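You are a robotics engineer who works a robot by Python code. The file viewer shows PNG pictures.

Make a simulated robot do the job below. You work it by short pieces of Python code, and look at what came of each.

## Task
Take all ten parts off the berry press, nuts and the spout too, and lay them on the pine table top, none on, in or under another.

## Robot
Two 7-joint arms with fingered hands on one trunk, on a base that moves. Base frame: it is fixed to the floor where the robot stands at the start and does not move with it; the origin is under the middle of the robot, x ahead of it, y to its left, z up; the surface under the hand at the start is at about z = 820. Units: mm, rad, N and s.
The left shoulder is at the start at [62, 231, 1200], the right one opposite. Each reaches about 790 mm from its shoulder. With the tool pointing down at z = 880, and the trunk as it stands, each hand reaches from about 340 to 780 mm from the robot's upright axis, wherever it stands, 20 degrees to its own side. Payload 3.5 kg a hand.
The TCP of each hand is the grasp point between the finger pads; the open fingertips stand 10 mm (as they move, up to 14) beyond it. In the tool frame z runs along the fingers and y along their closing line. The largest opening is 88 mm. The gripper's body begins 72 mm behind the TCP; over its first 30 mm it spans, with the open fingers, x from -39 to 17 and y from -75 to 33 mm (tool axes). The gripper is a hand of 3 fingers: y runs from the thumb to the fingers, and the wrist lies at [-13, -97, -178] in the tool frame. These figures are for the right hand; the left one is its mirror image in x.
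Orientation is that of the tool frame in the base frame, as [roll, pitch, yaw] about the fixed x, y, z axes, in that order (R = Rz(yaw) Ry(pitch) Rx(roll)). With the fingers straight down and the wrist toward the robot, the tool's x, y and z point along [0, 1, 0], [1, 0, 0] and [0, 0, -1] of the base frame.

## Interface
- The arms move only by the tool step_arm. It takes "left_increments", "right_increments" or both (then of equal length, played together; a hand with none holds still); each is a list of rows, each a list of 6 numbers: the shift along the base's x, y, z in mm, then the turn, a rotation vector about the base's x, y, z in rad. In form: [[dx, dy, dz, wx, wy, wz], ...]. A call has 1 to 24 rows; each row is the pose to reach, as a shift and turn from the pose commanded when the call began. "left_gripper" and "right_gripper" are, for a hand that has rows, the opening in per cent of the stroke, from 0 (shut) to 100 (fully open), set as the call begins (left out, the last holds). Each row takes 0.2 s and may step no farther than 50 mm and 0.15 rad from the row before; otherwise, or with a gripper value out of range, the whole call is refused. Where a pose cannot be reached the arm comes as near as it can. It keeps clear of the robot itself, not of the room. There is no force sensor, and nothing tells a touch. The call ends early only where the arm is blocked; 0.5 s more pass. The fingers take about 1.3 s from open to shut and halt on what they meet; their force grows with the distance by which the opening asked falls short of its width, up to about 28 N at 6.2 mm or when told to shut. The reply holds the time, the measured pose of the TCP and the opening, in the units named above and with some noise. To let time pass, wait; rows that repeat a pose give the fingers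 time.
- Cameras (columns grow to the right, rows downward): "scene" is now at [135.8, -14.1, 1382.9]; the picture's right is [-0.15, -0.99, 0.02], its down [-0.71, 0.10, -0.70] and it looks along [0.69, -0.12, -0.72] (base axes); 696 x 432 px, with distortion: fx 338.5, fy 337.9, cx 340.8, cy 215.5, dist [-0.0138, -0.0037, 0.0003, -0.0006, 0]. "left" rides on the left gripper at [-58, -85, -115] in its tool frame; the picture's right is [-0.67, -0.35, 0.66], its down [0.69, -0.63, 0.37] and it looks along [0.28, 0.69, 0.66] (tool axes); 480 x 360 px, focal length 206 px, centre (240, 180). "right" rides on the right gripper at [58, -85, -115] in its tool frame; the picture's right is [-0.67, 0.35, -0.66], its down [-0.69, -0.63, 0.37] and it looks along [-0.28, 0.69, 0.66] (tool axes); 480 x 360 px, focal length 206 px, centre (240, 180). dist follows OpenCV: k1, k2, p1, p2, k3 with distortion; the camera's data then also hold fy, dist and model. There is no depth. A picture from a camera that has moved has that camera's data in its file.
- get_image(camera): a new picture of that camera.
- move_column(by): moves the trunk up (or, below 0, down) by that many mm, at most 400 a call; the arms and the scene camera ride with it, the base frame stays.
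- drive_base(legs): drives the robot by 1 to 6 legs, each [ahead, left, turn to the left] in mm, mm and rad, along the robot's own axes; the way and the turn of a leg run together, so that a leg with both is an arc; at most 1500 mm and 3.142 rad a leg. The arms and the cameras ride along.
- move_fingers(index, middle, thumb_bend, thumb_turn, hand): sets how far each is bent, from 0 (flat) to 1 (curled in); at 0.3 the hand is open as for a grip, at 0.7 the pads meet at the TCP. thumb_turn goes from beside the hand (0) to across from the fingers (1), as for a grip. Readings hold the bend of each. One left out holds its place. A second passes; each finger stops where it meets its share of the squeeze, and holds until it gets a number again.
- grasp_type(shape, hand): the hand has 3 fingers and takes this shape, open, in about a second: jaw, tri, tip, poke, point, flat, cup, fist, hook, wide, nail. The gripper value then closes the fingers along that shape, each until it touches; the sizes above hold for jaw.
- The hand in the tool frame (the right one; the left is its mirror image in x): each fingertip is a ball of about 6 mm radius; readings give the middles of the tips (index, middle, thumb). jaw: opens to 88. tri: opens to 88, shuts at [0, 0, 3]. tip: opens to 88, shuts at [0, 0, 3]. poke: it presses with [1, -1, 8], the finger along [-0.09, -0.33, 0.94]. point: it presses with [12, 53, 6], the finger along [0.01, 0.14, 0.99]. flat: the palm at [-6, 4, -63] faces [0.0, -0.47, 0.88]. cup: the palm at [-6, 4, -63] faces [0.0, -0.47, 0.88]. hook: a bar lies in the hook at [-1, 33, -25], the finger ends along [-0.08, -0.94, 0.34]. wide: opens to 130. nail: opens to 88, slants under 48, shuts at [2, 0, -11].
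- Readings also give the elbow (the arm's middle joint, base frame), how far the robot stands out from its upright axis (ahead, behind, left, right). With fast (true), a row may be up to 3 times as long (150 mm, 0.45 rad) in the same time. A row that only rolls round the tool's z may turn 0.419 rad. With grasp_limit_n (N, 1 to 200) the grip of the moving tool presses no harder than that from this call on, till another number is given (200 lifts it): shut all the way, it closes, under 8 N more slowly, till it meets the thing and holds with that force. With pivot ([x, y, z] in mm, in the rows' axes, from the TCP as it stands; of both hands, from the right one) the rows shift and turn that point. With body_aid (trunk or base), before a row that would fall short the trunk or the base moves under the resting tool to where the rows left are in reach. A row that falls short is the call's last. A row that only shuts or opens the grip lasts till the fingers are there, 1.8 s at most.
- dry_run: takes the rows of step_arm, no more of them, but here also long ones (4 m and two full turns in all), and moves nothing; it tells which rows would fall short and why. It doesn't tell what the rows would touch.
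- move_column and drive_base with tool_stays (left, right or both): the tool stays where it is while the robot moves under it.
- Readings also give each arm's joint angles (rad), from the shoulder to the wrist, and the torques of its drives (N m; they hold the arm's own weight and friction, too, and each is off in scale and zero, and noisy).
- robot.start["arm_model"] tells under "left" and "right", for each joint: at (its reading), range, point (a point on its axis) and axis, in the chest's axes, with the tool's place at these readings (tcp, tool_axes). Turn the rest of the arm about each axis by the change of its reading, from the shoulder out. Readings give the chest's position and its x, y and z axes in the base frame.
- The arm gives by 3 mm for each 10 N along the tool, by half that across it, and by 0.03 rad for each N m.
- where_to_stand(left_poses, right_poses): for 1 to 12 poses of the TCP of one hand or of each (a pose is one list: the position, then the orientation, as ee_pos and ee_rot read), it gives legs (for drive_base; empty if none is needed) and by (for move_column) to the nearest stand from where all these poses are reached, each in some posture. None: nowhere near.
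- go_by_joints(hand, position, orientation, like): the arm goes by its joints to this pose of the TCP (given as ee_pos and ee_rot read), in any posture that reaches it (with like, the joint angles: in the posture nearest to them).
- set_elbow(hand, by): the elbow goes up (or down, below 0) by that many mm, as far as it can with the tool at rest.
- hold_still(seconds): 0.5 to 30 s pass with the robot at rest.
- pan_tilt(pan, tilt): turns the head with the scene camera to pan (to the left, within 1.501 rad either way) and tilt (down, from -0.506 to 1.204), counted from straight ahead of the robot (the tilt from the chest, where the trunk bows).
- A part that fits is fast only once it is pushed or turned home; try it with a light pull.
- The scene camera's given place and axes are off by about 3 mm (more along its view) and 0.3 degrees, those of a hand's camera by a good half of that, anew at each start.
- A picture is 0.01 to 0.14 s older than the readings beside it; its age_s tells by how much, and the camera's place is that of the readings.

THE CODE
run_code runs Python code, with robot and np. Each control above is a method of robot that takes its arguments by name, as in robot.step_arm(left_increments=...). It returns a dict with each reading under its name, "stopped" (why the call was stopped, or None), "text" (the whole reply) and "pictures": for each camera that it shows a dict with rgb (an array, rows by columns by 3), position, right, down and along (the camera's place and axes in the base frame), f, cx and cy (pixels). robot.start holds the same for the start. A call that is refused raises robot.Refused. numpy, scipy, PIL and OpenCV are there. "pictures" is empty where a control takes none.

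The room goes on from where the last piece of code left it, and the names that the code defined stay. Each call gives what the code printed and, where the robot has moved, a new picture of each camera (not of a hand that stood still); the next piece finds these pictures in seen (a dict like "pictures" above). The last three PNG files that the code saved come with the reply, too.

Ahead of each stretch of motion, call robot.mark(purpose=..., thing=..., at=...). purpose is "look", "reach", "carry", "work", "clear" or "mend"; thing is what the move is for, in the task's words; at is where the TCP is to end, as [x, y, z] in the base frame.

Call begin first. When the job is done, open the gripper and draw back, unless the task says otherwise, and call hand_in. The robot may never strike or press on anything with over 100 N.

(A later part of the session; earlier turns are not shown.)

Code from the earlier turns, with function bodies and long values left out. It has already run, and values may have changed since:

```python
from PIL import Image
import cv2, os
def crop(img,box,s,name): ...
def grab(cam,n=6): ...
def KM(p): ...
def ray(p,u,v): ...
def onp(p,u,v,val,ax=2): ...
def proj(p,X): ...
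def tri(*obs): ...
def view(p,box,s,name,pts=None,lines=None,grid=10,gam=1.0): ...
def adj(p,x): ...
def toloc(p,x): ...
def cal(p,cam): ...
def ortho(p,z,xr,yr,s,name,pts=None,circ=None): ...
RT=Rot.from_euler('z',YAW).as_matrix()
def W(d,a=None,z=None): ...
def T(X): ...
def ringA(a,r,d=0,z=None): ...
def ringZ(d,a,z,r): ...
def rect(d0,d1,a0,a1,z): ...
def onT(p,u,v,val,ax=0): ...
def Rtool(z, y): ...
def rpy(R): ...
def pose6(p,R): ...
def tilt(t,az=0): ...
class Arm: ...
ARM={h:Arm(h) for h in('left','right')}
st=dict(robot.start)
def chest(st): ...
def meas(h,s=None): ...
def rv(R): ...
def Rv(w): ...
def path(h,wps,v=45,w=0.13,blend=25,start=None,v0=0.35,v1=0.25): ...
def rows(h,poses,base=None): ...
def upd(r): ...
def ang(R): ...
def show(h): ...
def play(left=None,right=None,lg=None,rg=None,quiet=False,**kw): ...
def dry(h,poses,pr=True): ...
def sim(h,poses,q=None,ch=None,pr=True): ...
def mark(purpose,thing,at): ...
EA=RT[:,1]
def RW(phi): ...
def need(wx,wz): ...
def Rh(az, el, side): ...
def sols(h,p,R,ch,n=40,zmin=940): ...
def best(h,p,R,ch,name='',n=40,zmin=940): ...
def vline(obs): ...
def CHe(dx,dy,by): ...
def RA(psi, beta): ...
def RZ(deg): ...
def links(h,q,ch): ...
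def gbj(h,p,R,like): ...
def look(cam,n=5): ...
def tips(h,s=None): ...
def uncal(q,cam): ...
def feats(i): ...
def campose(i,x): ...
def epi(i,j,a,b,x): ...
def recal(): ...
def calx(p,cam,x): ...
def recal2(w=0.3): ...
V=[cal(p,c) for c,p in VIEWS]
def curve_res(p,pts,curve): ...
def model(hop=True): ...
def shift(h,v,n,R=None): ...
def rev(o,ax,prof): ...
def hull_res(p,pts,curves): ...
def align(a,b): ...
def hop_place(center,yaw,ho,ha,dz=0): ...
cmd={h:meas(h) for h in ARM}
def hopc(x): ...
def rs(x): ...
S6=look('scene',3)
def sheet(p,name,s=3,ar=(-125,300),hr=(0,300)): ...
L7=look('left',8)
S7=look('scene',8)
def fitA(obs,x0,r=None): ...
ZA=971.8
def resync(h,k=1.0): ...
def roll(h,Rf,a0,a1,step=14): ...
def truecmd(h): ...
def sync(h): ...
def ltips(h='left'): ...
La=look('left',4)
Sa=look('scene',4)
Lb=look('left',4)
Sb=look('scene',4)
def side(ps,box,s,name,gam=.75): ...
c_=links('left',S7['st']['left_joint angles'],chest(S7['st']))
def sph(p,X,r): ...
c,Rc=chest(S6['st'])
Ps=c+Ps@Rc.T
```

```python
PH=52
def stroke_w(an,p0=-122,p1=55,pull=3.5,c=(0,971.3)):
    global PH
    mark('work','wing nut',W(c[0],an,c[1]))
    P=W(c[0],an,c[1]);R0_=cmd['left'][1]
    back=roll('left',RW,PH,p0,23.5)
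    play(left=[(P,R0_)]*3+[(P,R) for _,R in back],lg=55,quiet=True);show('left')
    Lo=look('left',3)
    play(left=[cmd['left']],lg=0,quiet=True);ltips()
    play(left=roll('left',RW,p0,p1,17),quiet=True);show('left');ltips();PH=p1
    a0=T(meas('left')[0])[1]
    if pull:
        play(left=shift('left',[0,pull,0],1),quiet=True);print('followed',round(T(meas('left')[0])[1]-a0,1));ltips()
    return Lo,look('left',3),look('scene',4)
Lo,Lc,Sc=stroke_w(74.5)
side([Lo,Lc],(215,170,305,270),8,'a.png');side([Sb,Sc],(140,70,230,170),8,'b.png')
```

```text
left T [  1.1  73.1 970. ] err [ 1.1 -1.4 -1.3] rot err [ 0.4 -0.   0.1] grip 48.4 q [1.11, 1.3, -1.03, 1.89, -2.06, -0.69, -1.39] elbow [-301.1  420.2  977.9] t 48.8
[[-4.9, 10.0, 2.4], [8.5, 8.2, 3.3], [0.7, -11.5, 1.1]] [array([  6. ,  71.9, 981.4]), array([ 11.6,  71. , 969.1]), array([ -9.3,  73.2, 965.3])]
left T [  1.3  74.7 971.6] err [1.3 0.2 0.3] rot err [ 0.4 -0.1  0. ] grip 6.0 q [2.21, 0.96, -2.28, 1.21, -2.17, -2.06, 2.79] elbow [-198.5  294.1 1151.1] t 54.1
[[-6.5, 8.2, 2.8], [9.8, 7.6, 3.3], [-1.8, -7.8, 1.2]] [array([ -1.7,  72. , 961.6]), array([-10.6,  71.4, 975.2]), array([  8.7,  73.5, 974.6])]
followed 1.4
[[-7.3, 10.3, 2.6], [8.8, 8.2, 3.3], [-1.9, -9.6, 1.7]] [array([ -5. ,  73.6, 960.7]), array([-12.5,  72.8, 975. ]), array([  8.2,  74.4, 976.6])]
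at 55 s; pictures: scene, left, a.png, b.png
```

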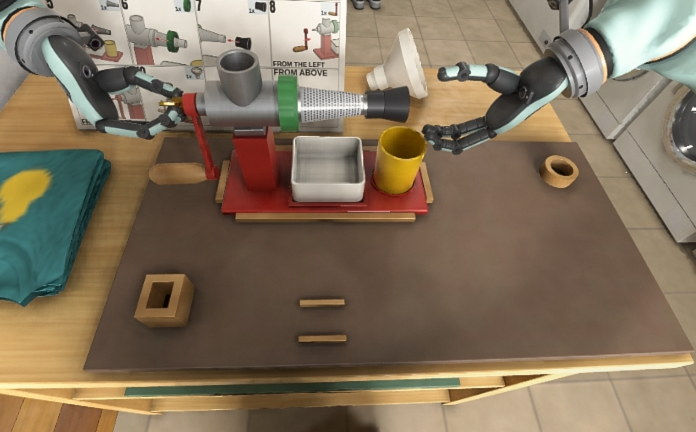

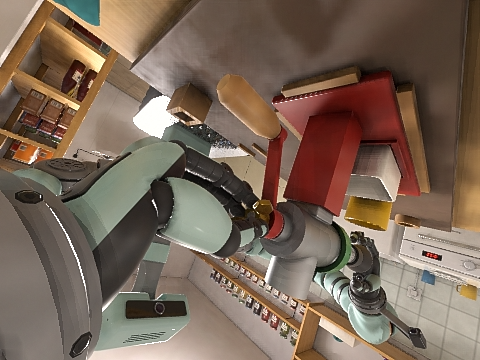

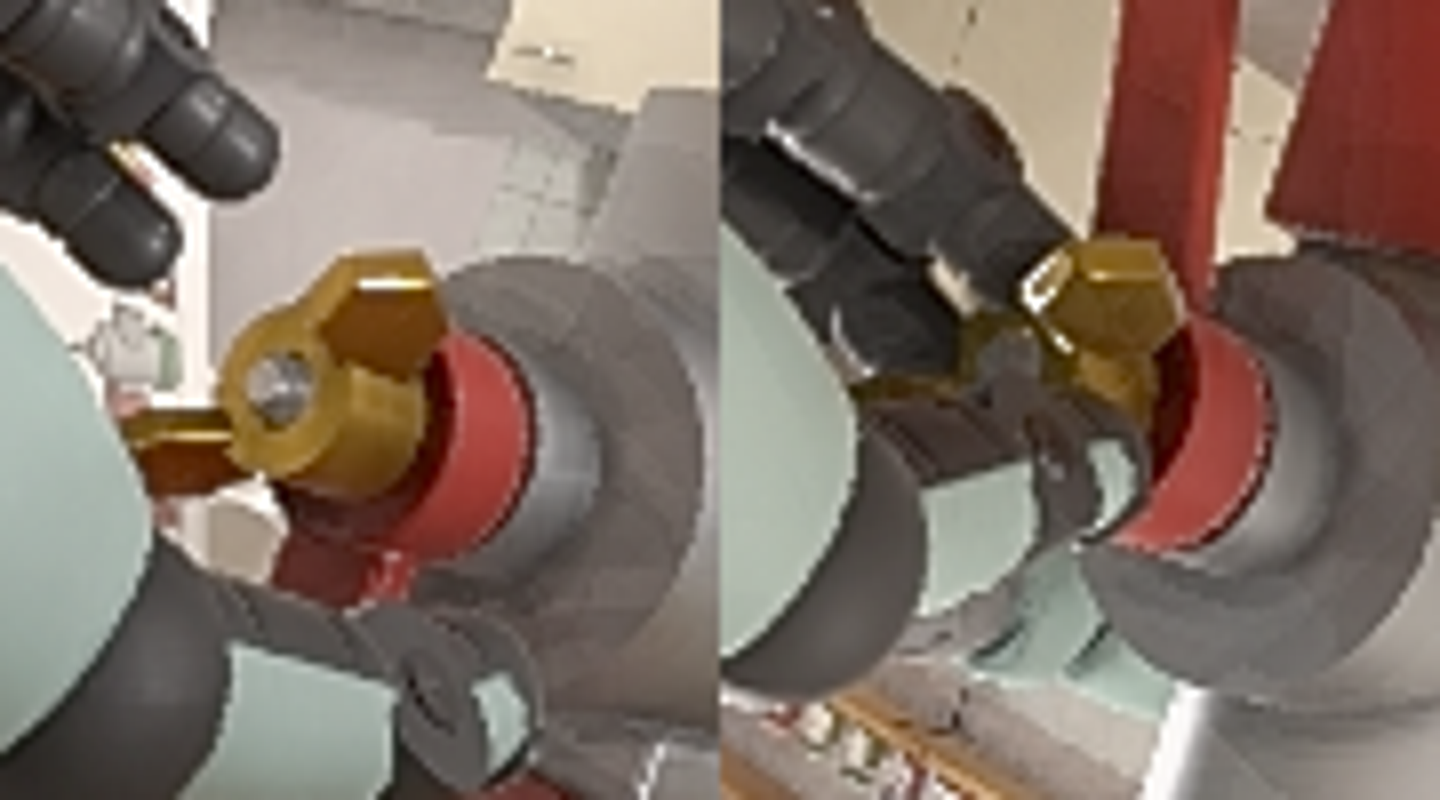

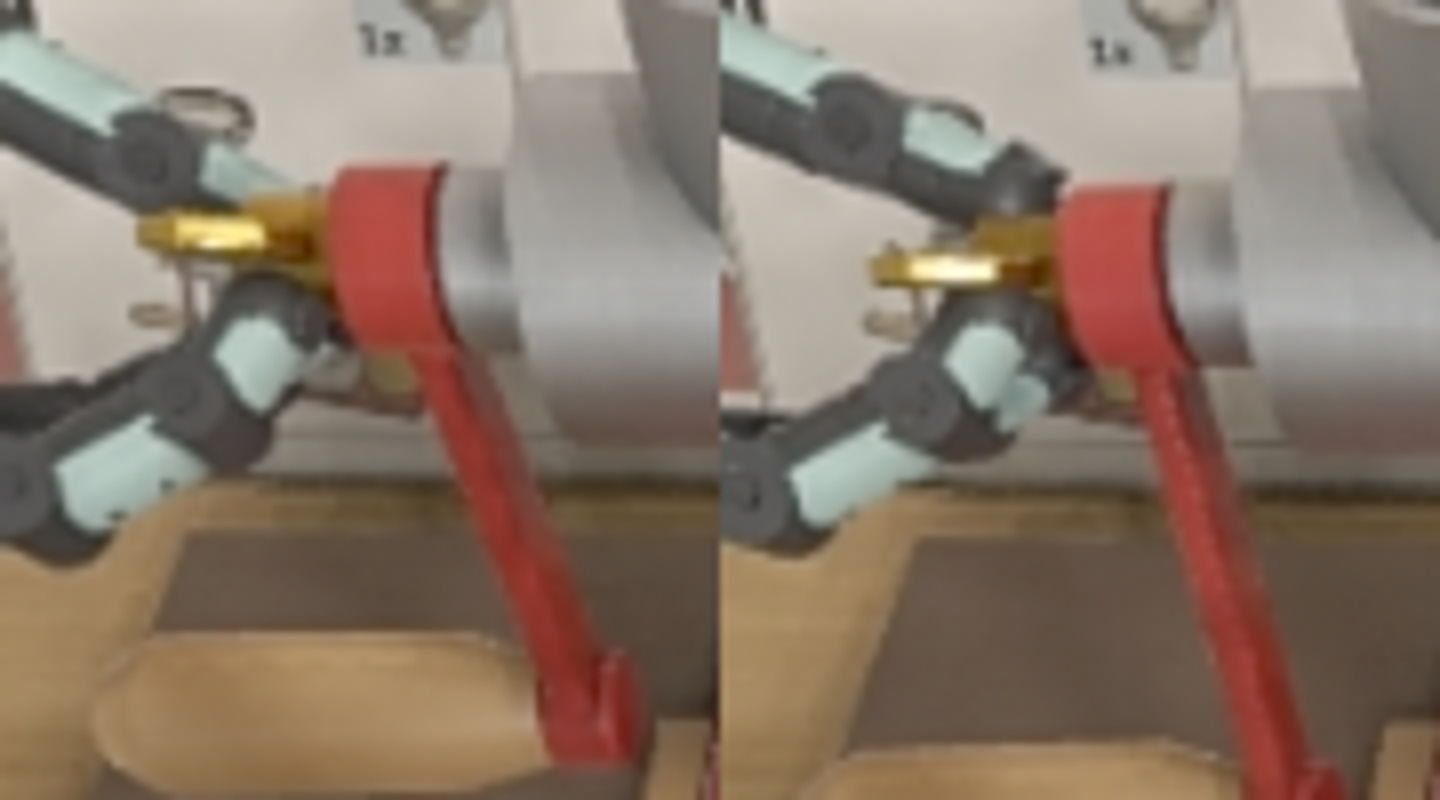

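```python
Lo1=Lo;Sc1=Sc
Lo,Lc,Sc=stroke_w(75)
side([Lo1,Lo],(215,185,295,255),9,'a.png');side([Sc1,Sc],(140,70,230,200),8,'b.png')
```

```text
left T [  1.5  76.6 970.3] err [ 1.5  1.6 -1. ] rot err [ 0.1 -0.2  0.4] grip 47.6 q [1.09, 1.29, -1.01, 1.88, -2.08, -0.69, -1.37] elbow [-306.1  419.3  975.1] t 57.8
[[-5.2, 9.0, 2.6], [10.1, 9.3, 2.5], [-0.6, -11.0, 2.0]] [array([  6.4,  73.8, 980. ]), array([ 14.8,  73.9, 967.2]), array([ -8.1,  74.3, 965.5])]
left T [  2.   74.8 970.5] err [ 2.  -0.2 -0.8] rot err [ 0.4 -0.1 -0.2] grip 7.0 q [2.2, 0.95, -2.29, 1.21, -2.17, -2.07, 2.79] elbow [-196.3  294.8 1150.8] t 62.8
[[-5.1, 7.2, 3.2], [9.3, 9.3, 2.9], [0.6, -10.8, 1.8]] [array([ -1. ,  71.7, 962.2]), array([-11. ,  71.9, 972.8]), array([ 10.5,  72.9, 977.2])]
followed 2.0
[[-5.1, 7.2, 3.2], [9.3, 9.3, 2.9], [0.6, -10.8, 1.8]] [array([ -0.3,  73.7, 963.6]), array([-10.3,  73.9, 974.1]), array([ 11.2,  74.9, 978.6])]
at 63 s; pictures: scene, a.png, b.png
```

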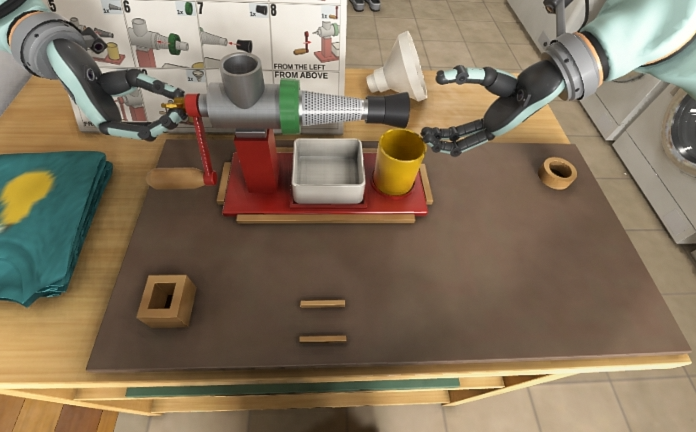

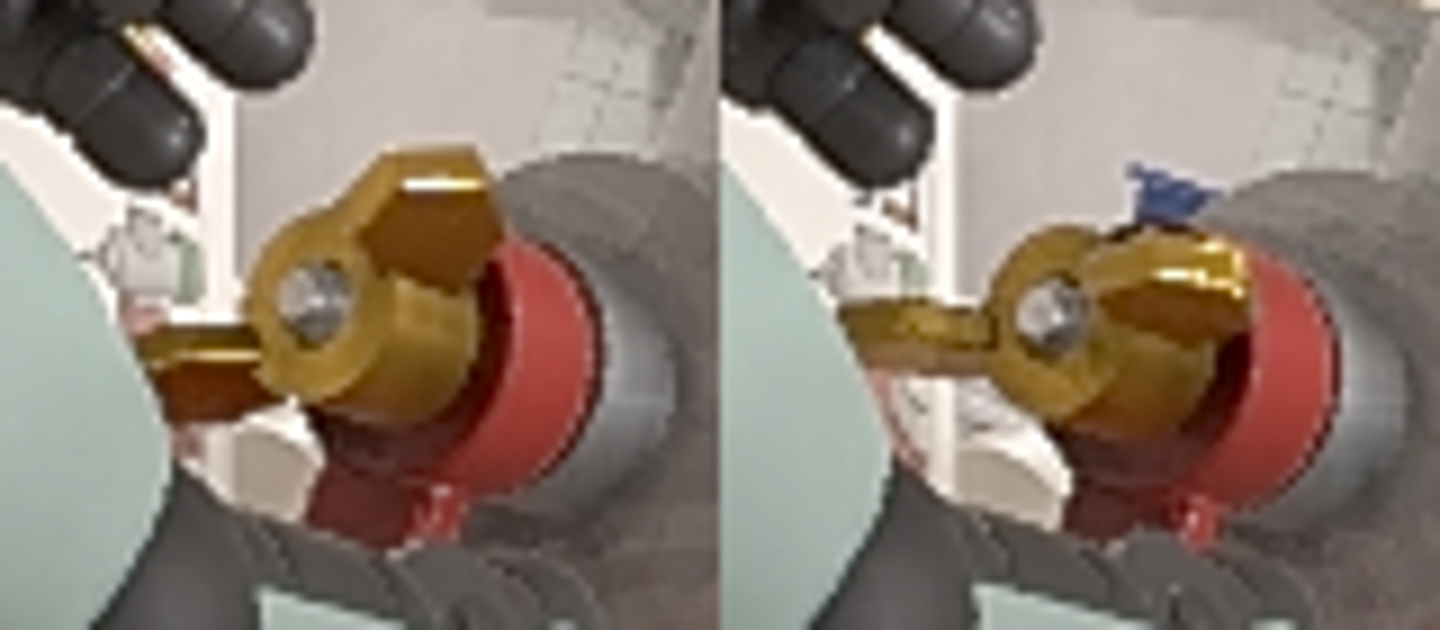

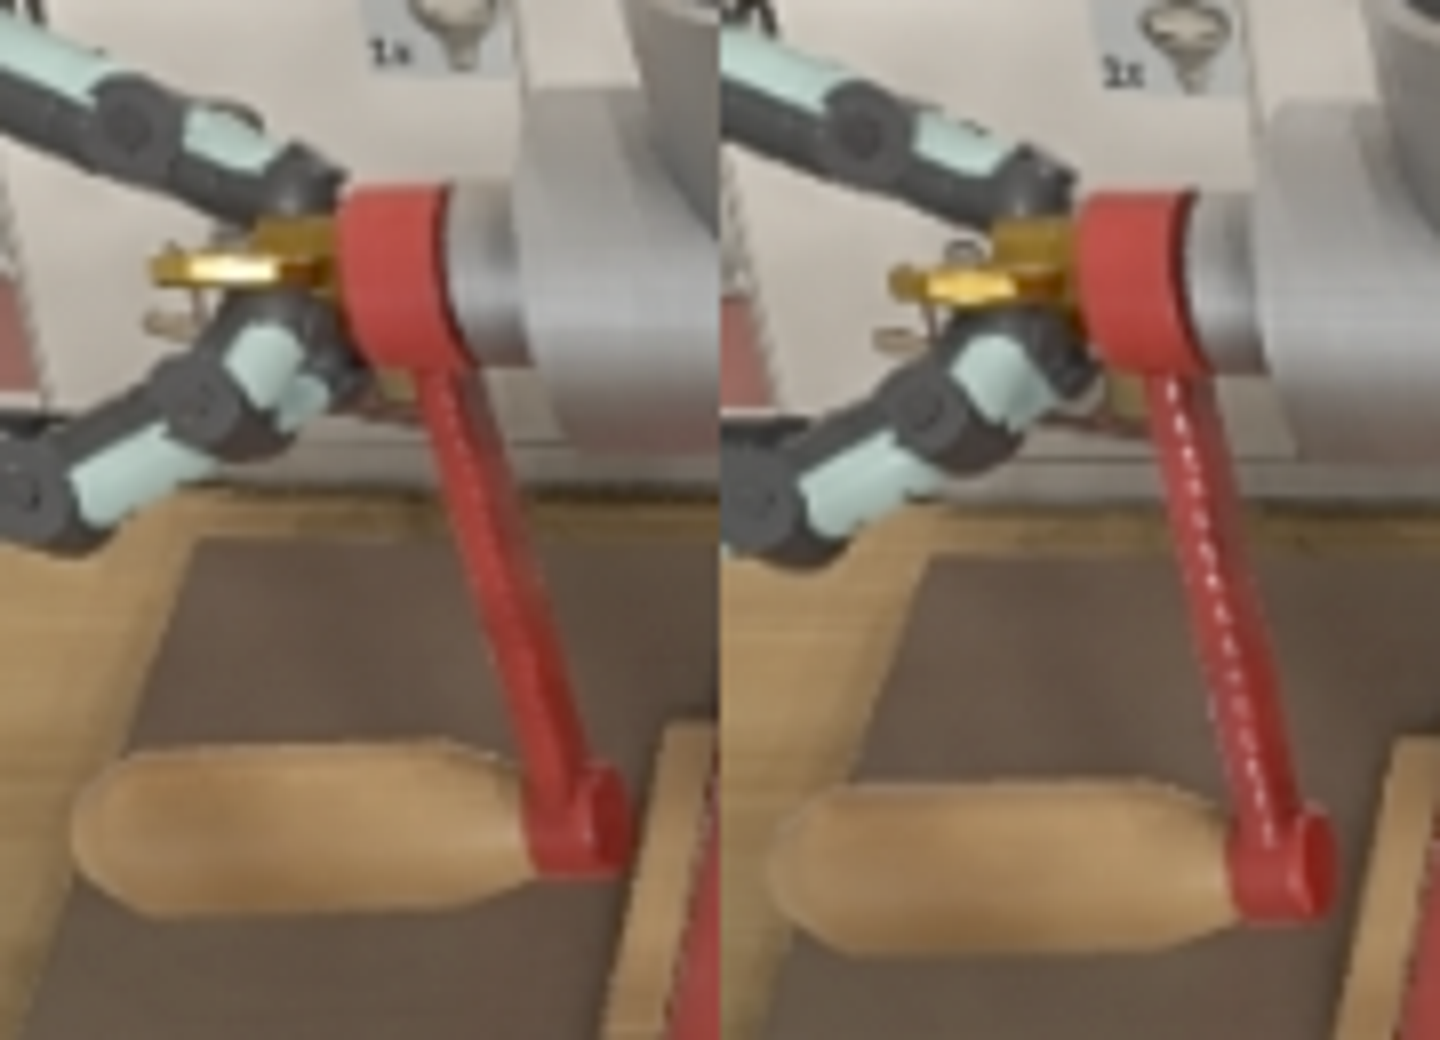

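```python
sync('right');ZS=970.8
mark('reach','spout',W(0,-140,ZS))
P=W(0,75,971.3);R0_=cmd['left'][1]
back=[(P,R0_)]*3+[(P,R) for _,R in roll('left',RW,PH,-122,20)];PH=-122
wr=path('right',[(W(0,-198,ZS),RA(30,90)),(W(0,-140,ZS),RA(25,90))],v=25,blend=30)
print(len(wr),len(back))
play(left=back,right=wr,lg=58,rg=58)
Lo3=look('left',6);Ra=look('right',4)
play(right=[cmd['right']],rg=0);ltips('right')
Rb=look('right',4);Sa=look('scene',4)
side([Lo1,Lo,Lo3],(220,190,290,250),7,'a.png');side([Ra,Rb],(160,160,290,290),5.5,'b.png');view(Sa,(270,50,520,180),5,'c.png')
```

```text
14 13
left T [  0.   75.2 971.9] err [0.  0.2 0.6] rot err [ 0.1 -0.1  0.2] grip 49.7 q [1.06, 1.27, -0.98, 1.88, -2.12, -0.67, -1.36] elbow [-307.5  415.9  972.7] t 66.6
right T [   0.5 -140.4  971.8] err [ 0.5 -0.4  1. ] rot err [ 0.   0.4 -0. ] grip 52.9 q [0.93, 1.39, -0.61, 2.29, -2.38, 0.45, -0.7] elbow [-229.1 -573.9  989. ] t 66.6
right T [   0.8 -140.5  971.9] err [ 0.8 -0.5  1.1] rot err [ 0.3  0.4 -0.2] grip 18.0 q [0.93, 1.39, -0.62, 2.29, -2.38, 0.45, -0.7] elbow [-230.1 -570.5  992.4] t 68.7
[[7.7, 12.2, 3.2], [-9.0, 17.2, 2.9], [1.3, -16.6, 1.9]] [array([  15.1, -137.3,  973.6]), array([  12.5, -137.5,  956.4]), array([ -13.6, -138.6,  980.2])]
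at 69 s; pictures: scene, right, left, a.png, b.png, c.png
```

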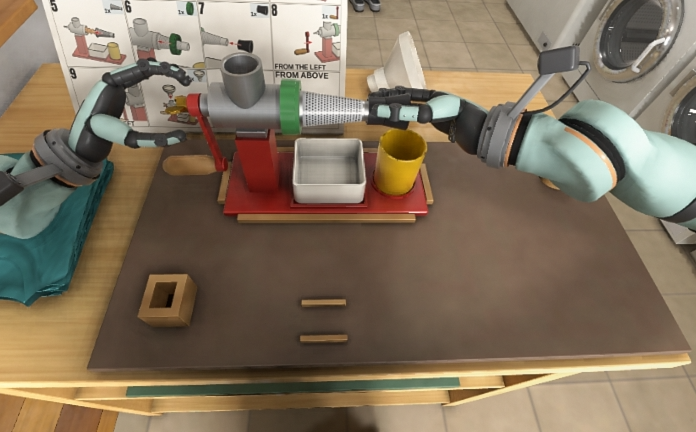

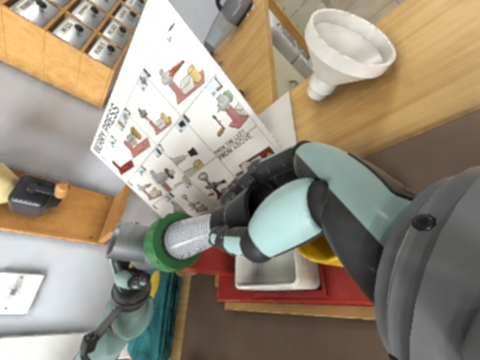

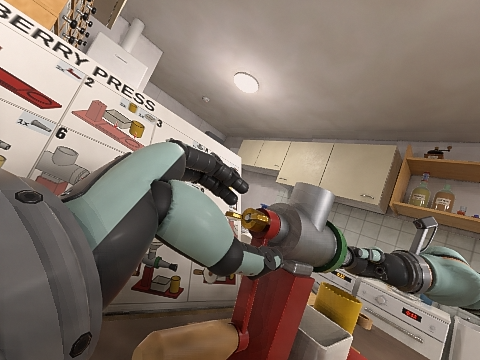

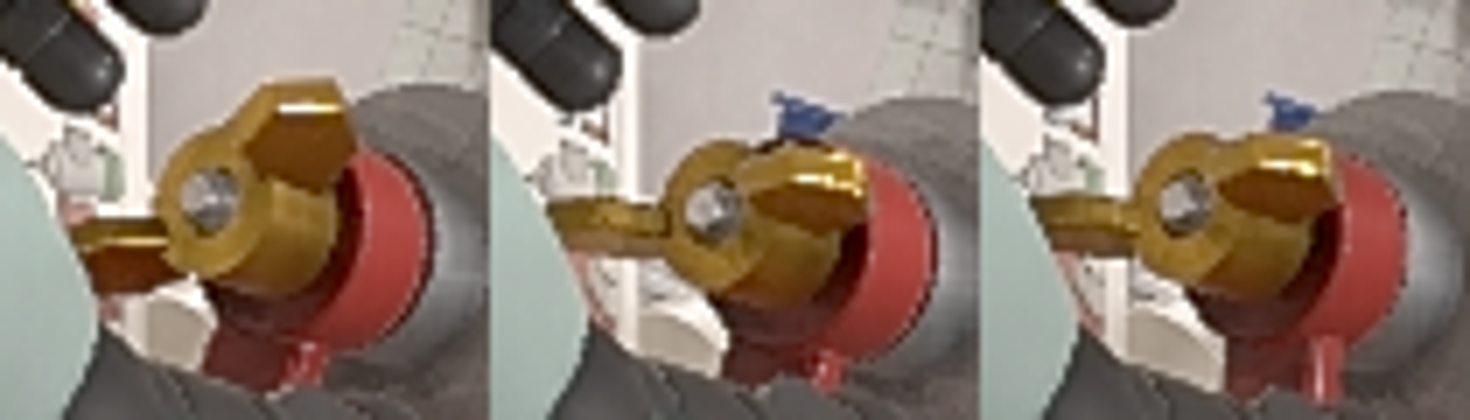

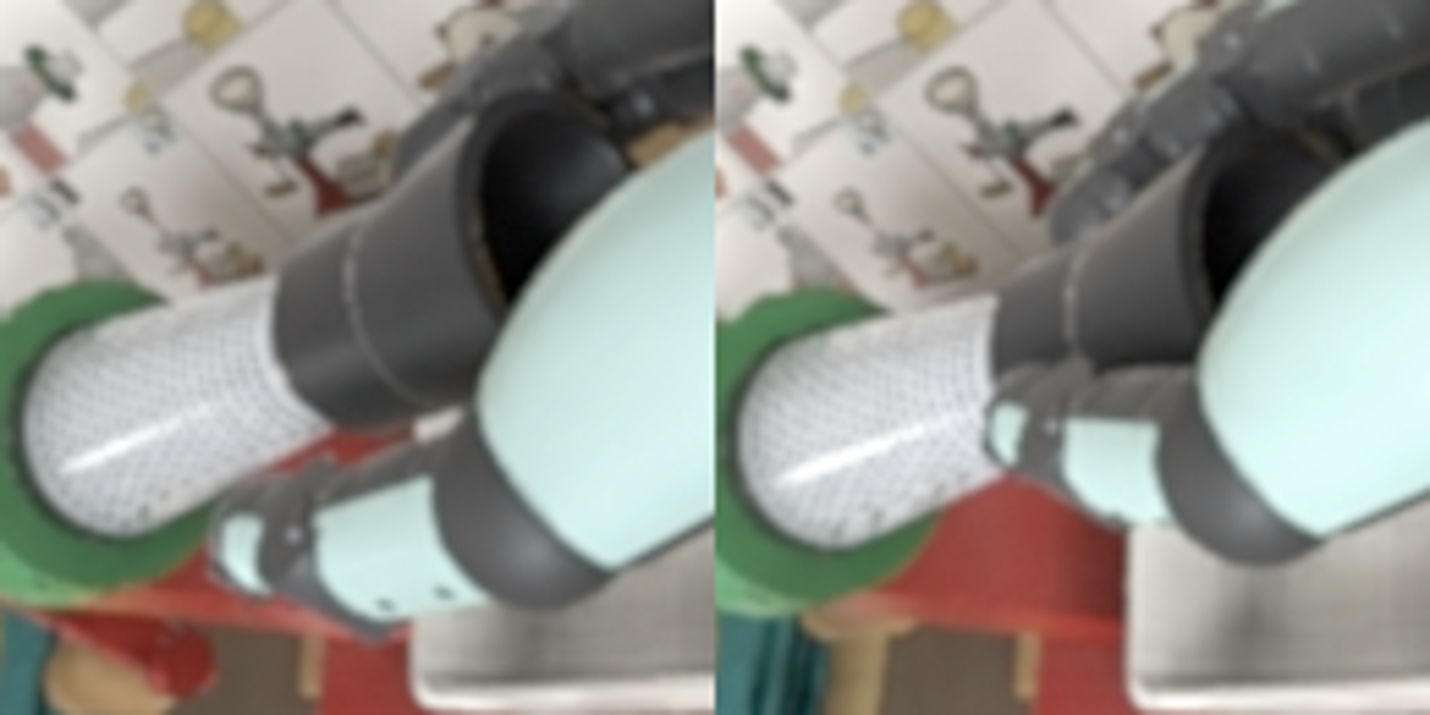

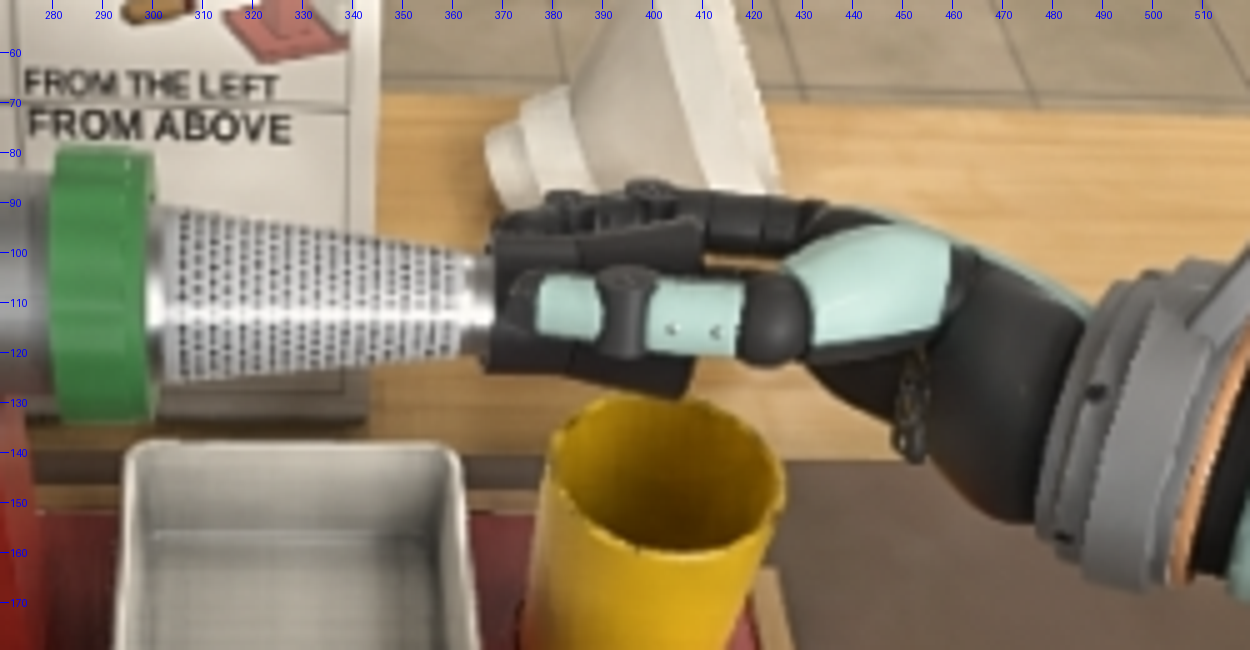

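```python
mark('work','spout',W(0,-175,ZS))
play(right=shift('right',[0,-4,0],2));ltips('right');print(st['right_joint torques'])
Rc_=look('right',4);Sb=look('scene',4)
side([Rb,Rc_],(160,160,290,290),5.5,'b.png');side([Sa,Sb],(270,70,420,150),4.8,'c.png')
```

```text
right T [   1.1 -141.   973.7] err [1.1 3.  2.9] rot err [ 0.3  0.1 -0.1] grip 18.4 q [0.92, 1.4, -0.61, 2.29, -2.37, 0.43, -0.7] elbow [-230.8 -578.4  993.6] t 69.4
[[3.2, 13.3, 3.6], [-9.8, 17.4, 4.0], [1.3, -16.6, 1.9]] [array([  14.6, -137.4,  971. ]), array([  12.7, -137. ,  957.5]), array([ -13.3, -139.2,  981.9])]
[4.56, 13.27, 2.4, 0.43, -0.22, 0.3, -0.18]
at 69 s; pictures: scene, b.png, c.png
```

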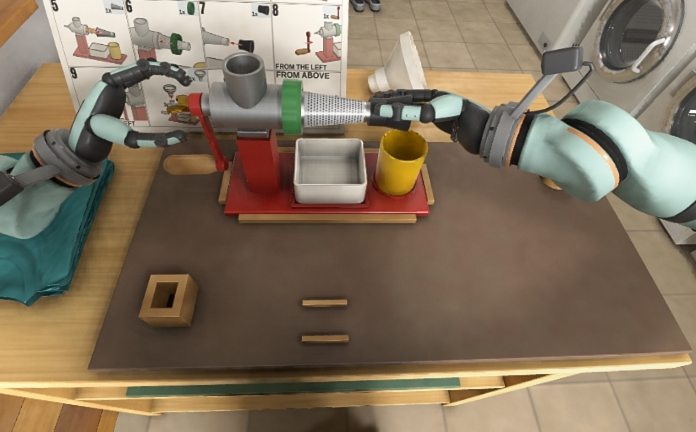

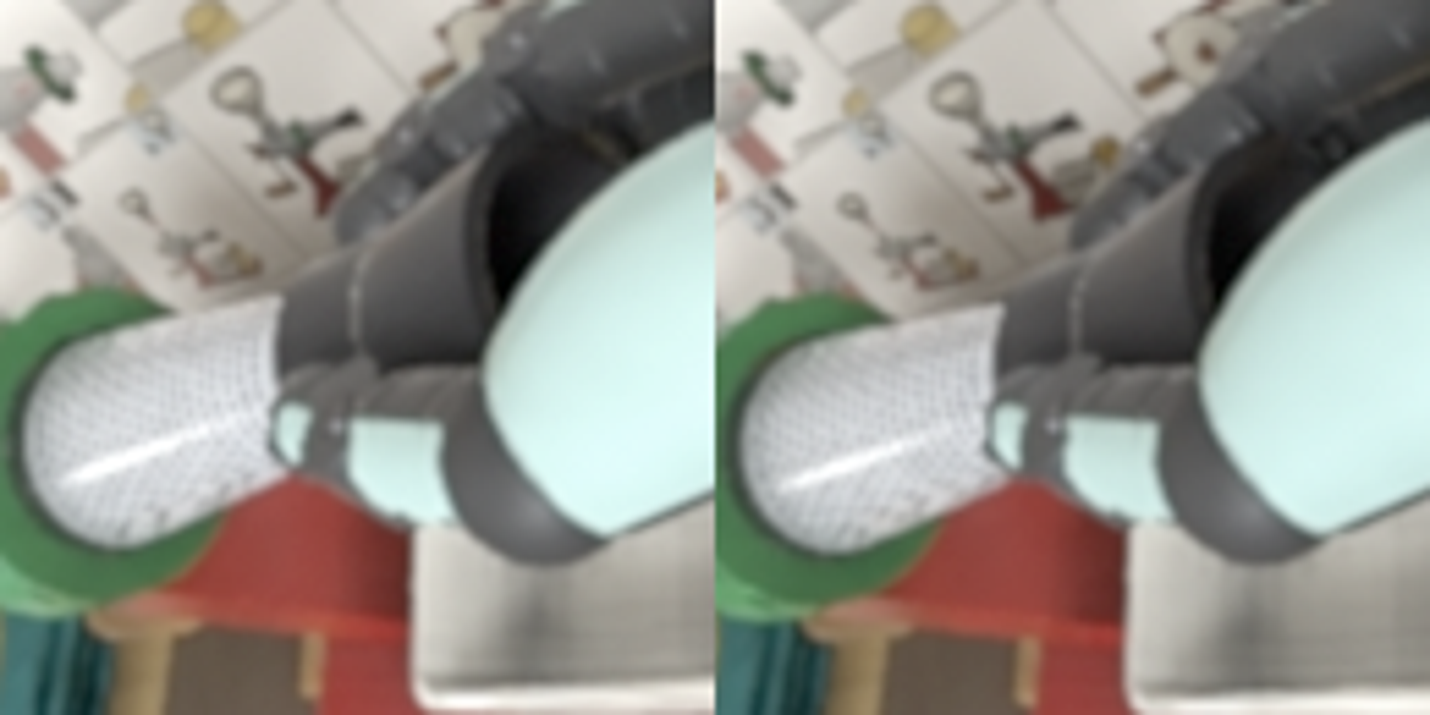

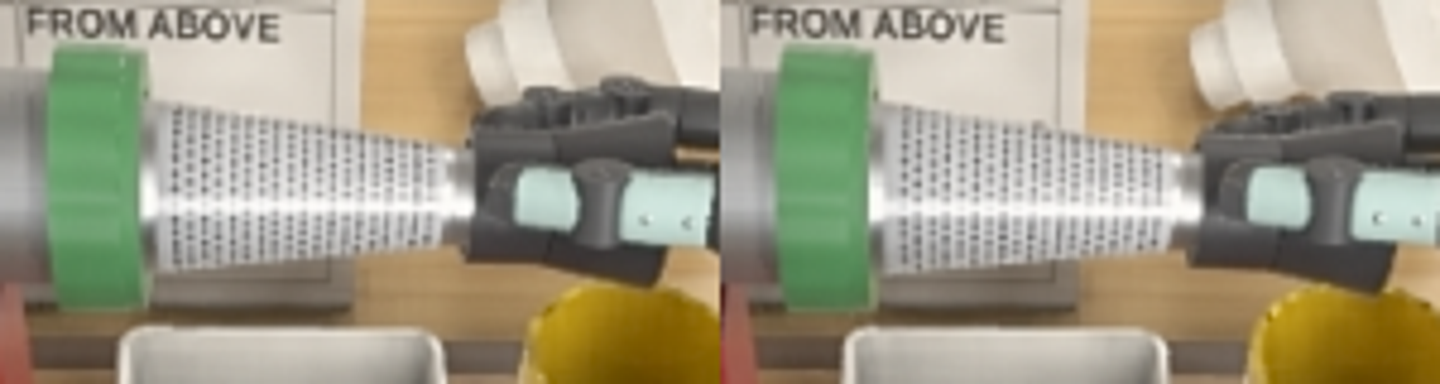

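```python
RS=lambda f:RA(f,90)
P=cmd['right'][0]+1.5*EA
ws=[(P,R) for _,R in roll('right',RS,25,-35,10)]
dry('right',ws)
play(right=ws);ltips('right');print(st['right_joint torques'])
Rd=look('right',4);Sd=look('scene',6)
side([Rc_,Rd],(140,160,290,290),4.8,'b.png');side([Sb,Sd],(270,70,420,150),4.8,'c.png');view(Sd,(270,70,420,150),9,'a.png')
```

```text
7 every row is in reach
!!! time: 71.0
left_ee_pos: [576.8, 20.7, 972.8]
left_ee_rot: [1.568, 1.014, -0.112]
left_grip_width: 49.7
left_shape: jaw
left_bend: [0.47, 0.47, 0.49, 1.0]
left_fingertips: [[-5.5, 32.1, 3.2], [10.0, 32.0, 3.0], [0.3, -32.5, 1.8]]
left_joint angles: [1.086, 1.283, -1.002, 1.878, -2.091, -0.681, -1.365]
left_joint torques: [14.42, 8.55, 5.61, 1.8, 0.04, -0.25, 0.0]
left_elbow: [311.7, 394.5, 974.2]
right_ee_pos: [553.3, -196.5, 977.1]
right_ee_rot: [1.583, -1.311, 3.015]
right_grip_width: 12.5
right_shape: jaw
right_bend: [0.72, 0.62, 0.67, 0.99]
right_fingertips: [[6.2, 4.2, 1.2], [-8.9, 15.8, 3.6], [7.0, 1.6, -3.0]]
right_joint angles: [0.606, 1.038, -0.34, 2.218, -2.686, 0.192, -1.211]
right_joint torques: [3.26, 11.07, -1.11, 1.21, -0.17, 0.65, -0.33]
right_elbow: [253.9, -569.7, 872.4]
right joints allow a turn about the tool's z of: [6.109, -3.316]
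trunk travel left (down, up): [-119.0, 336.0]
robot x, y, heading: [33.4, -90.8, -0.004]
stands out: [608.0, 252.0, 551.0, 553.0]
chest position: [90.7, -92.0, 1030.6]
chest axes: [[0.9555, -0.0003, -0.2949], [0.0002, 1.0, -0.0003], [0.2949, 0.0002, 0.9555]]
head pan, tilt: [-0.154, 0.688]
stopped in row 6 (right hand): the arm was blocked; the commanded pose is now the measured one
right T [   0.4 -142.3  977.1] err [0.4 0.2 6.3] rot err [-0.1 20.1 -0.2] grip 12.5 q [0.61, 1.04, -0.34, 2.22, -2.69, 0.19, -1.21] elbow [-255.5 -546.6  872.4] t 71.0
Traceback (most recent call last):
  File "code49", line 6, in <module>
    play(right=ws);ltips('right');print(st['right_joint torques'])
    ~~~~^^^^^^^^^^
  File "code11", line 51, in play
    raise RuntimeError('stopped')
RuntimeError: stopped
at 71 s; pictures: scene, right
```

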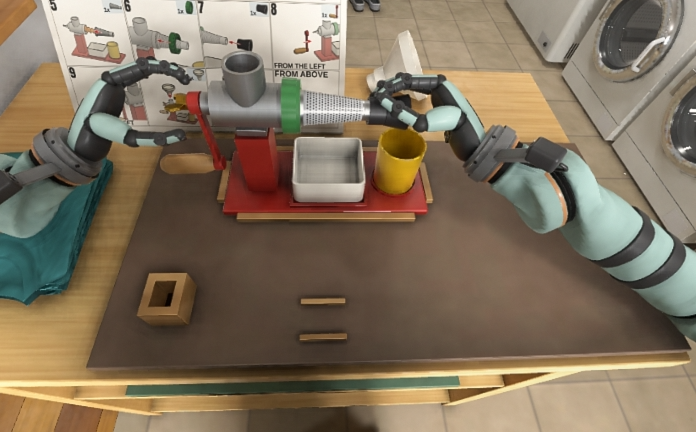

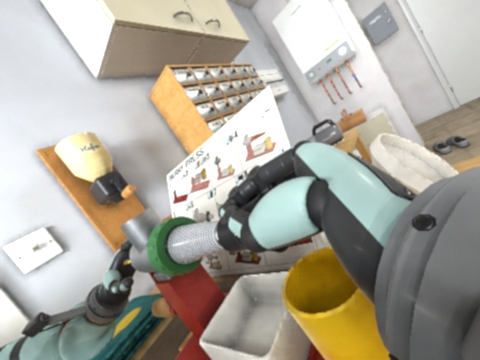

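```python
cmd['right']=meas('right');sync('right');show('right');ltips('right')
Rd=look('right',4);Sd=look('scene',6)
side([Rc_,Rd],(140,160,290,290),4.8,'b.png');side([Sb,Sd],(270,60,450,150),4,'c.png');view(Sd,(480,130,696,400),4,'a.png')
print(RT.T@cmd['right'][1], ang(cmd['right'][1]@RS(-15).T))
```

```text
right T [   0.4 -142.3  977.1] err [ 0.3 -1.3  3.5] rot err [0. 0. 0.] grip 12.5 q [0.61, 1.04, -0.34, 2.22, -2.69, 0.19, -1.21] elbow [-255.5 -546.6  872.4] t 71.0
[[6.2, 4.2, 1.2], [-8.9, 15.8, 3.6], [7.0, 1.6, -3.0]] [array([   2.9, -141.1,  984.2]), array([  18. , -138.8,  972.5]), array([   0.1, -145.3,  984.3])]
[[-0.3  1.   0. ]
 [ 0.  -0.   1. ]
 [ 1.   0.3 -0. ]] 0.2779136749927917
at 71 s; pictures: scene, b.png, c.png, a.png
```

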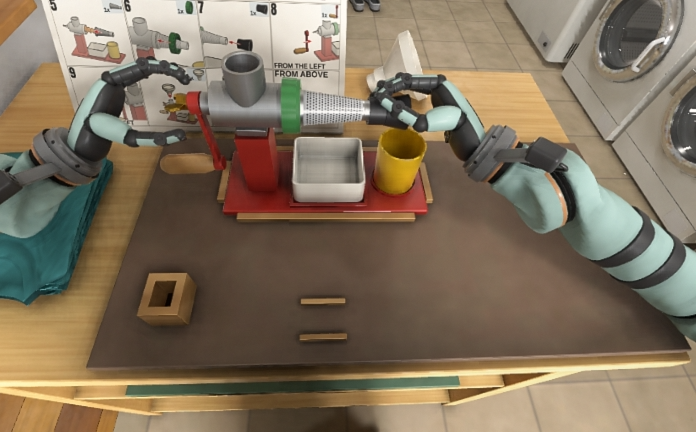

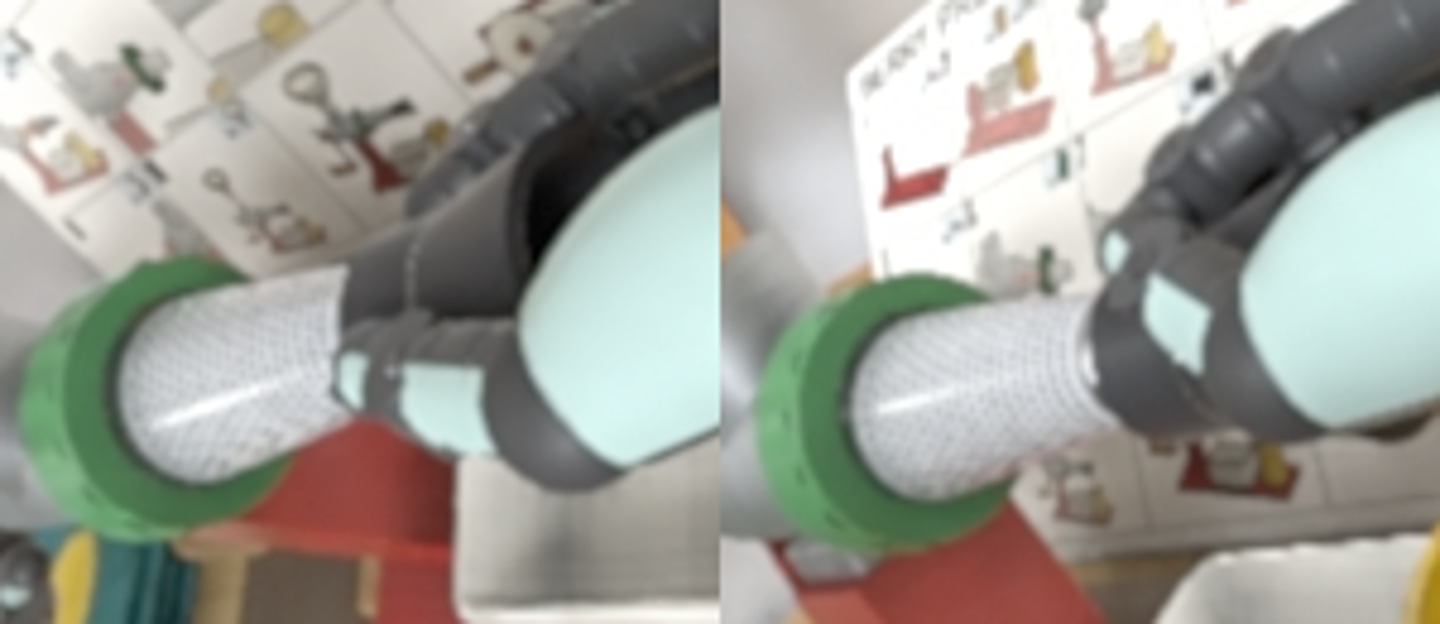

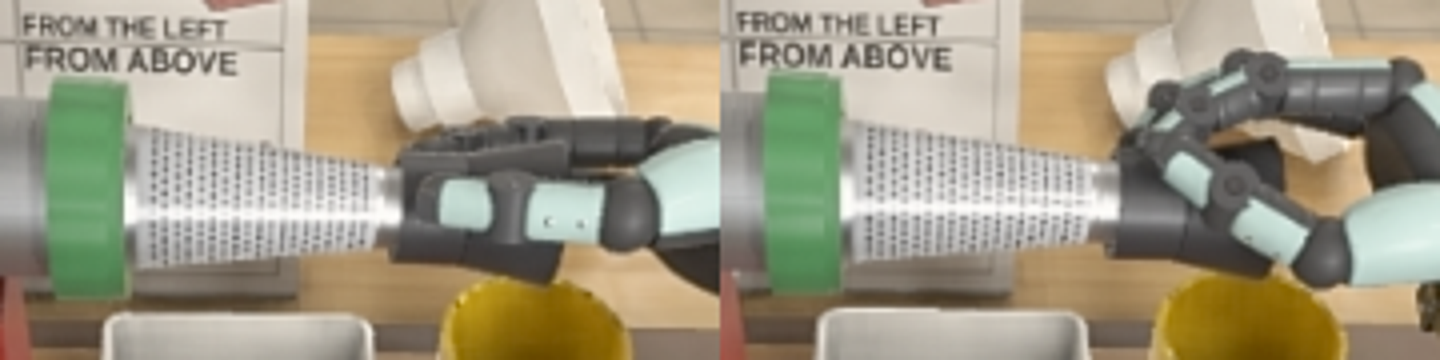

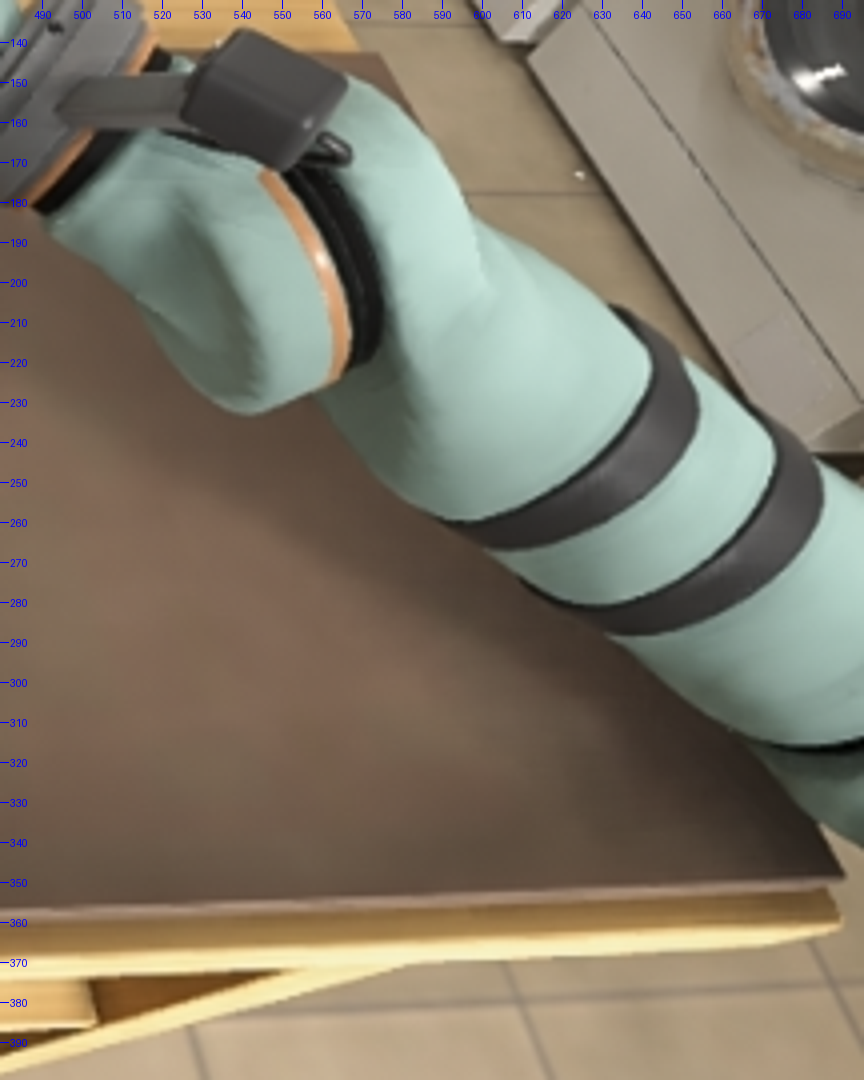

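```python
mark('mend','spout',W(0,-141,ZS))
P=W(0,-141,ZS+1)
wr=[(cmd['right'][0],cmd['right'][1])]*2+path('right',[(P,RS(35))],w=0.14)
o=sim('right',wr[2:]);play(right=wr,rg=55)
def rect_ax(p,an,s=16,R=26):
    # picture redrawn on the plane across the axis at a=an
    g=np.arange(-R,R,1/s);D,Z=np.meshgrid(-g,-g)
    uv=proj(p,W(np.c_[D.ravel(),np.full(D.size,an),ZA+Z.ravel()])).astype(np.float32).reshape(*D.shape,2)
    return cv2.remap((255*(p['rgb']/255.)**.7).astype(np.uint8),uv[...,0],uv[...,1],cv2.INTER_LANCZOS4)
Image.fromarray(np.vstack([np.hstack([rect_ax(p,75,12) for p in(L7,Lo1)]),np.hstack([rect_ax(p,75,12) for p in(Lo,Lo3)])])).save('a.png')
```

```text
[   0.1 -141.   973.5] [0.6, 1.01, -0.32, 2.22, -2.53, 0.26, -1.36] 0.0 0.0 [-257.5 -541.7  867.2]
[   0.1 -141.   973.2] [0.6, 0.99, -0.28, 2.24, -2.44, 0.4, -1.41] 0.0 0.0 [-256.9 -538.7  863.5]
[   0.1 -141.   972.9] [0.61, 0.98, -0.24, 2.26, -2.39, 0.55, -1.41] 0.0 0.0 [-253.6 -536.1  862.9]
[   0.1 -141.   972.6] [0.64, 0.99, -0.22, 2.26, -2.35, 0.68, -1.36] 0.0 0.0 [-248.  -535.6  867.4]
[   0.  -141.   972.3] [0.67, 1.01, -0.22, 2.26, -2.3, 0.79, -1.3] 0.0 0.0 [-240.9 -536.8  876.3]
[   0.  -141.   972.1] [0.71, 1.03, -0.22, 2.26, -2.25, 0.87, -1.25] 0.0 0.0 [-234.2 -538.4  886.1]
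[   0.  -141.   971.9] [0.74, 1.05, -0.23, 2.25, -2.2, 0.92, -1.21] 0.0 0.0 [-229.4 -539.5  893.8]
[   0.  -141.   971.8] [0.75, 1.06, -0.23, 2.24, -2.17, 0.94, -1.19] 0.0 0.0 [-226.5 -540.2  898.8]
right T [   0.  -141.8  973. ] err [ 0.  -0.8  1.2] rot err [ 0.1  0.4 -0. ] grip 49.7 q [0.79, 1.17, -0.31, 2.26, -2.14, 0.83, -1.08] elbow [-225.5 -557.3  928.5] t 74.9
at 75 s; pictures: scene, right, a.png
```

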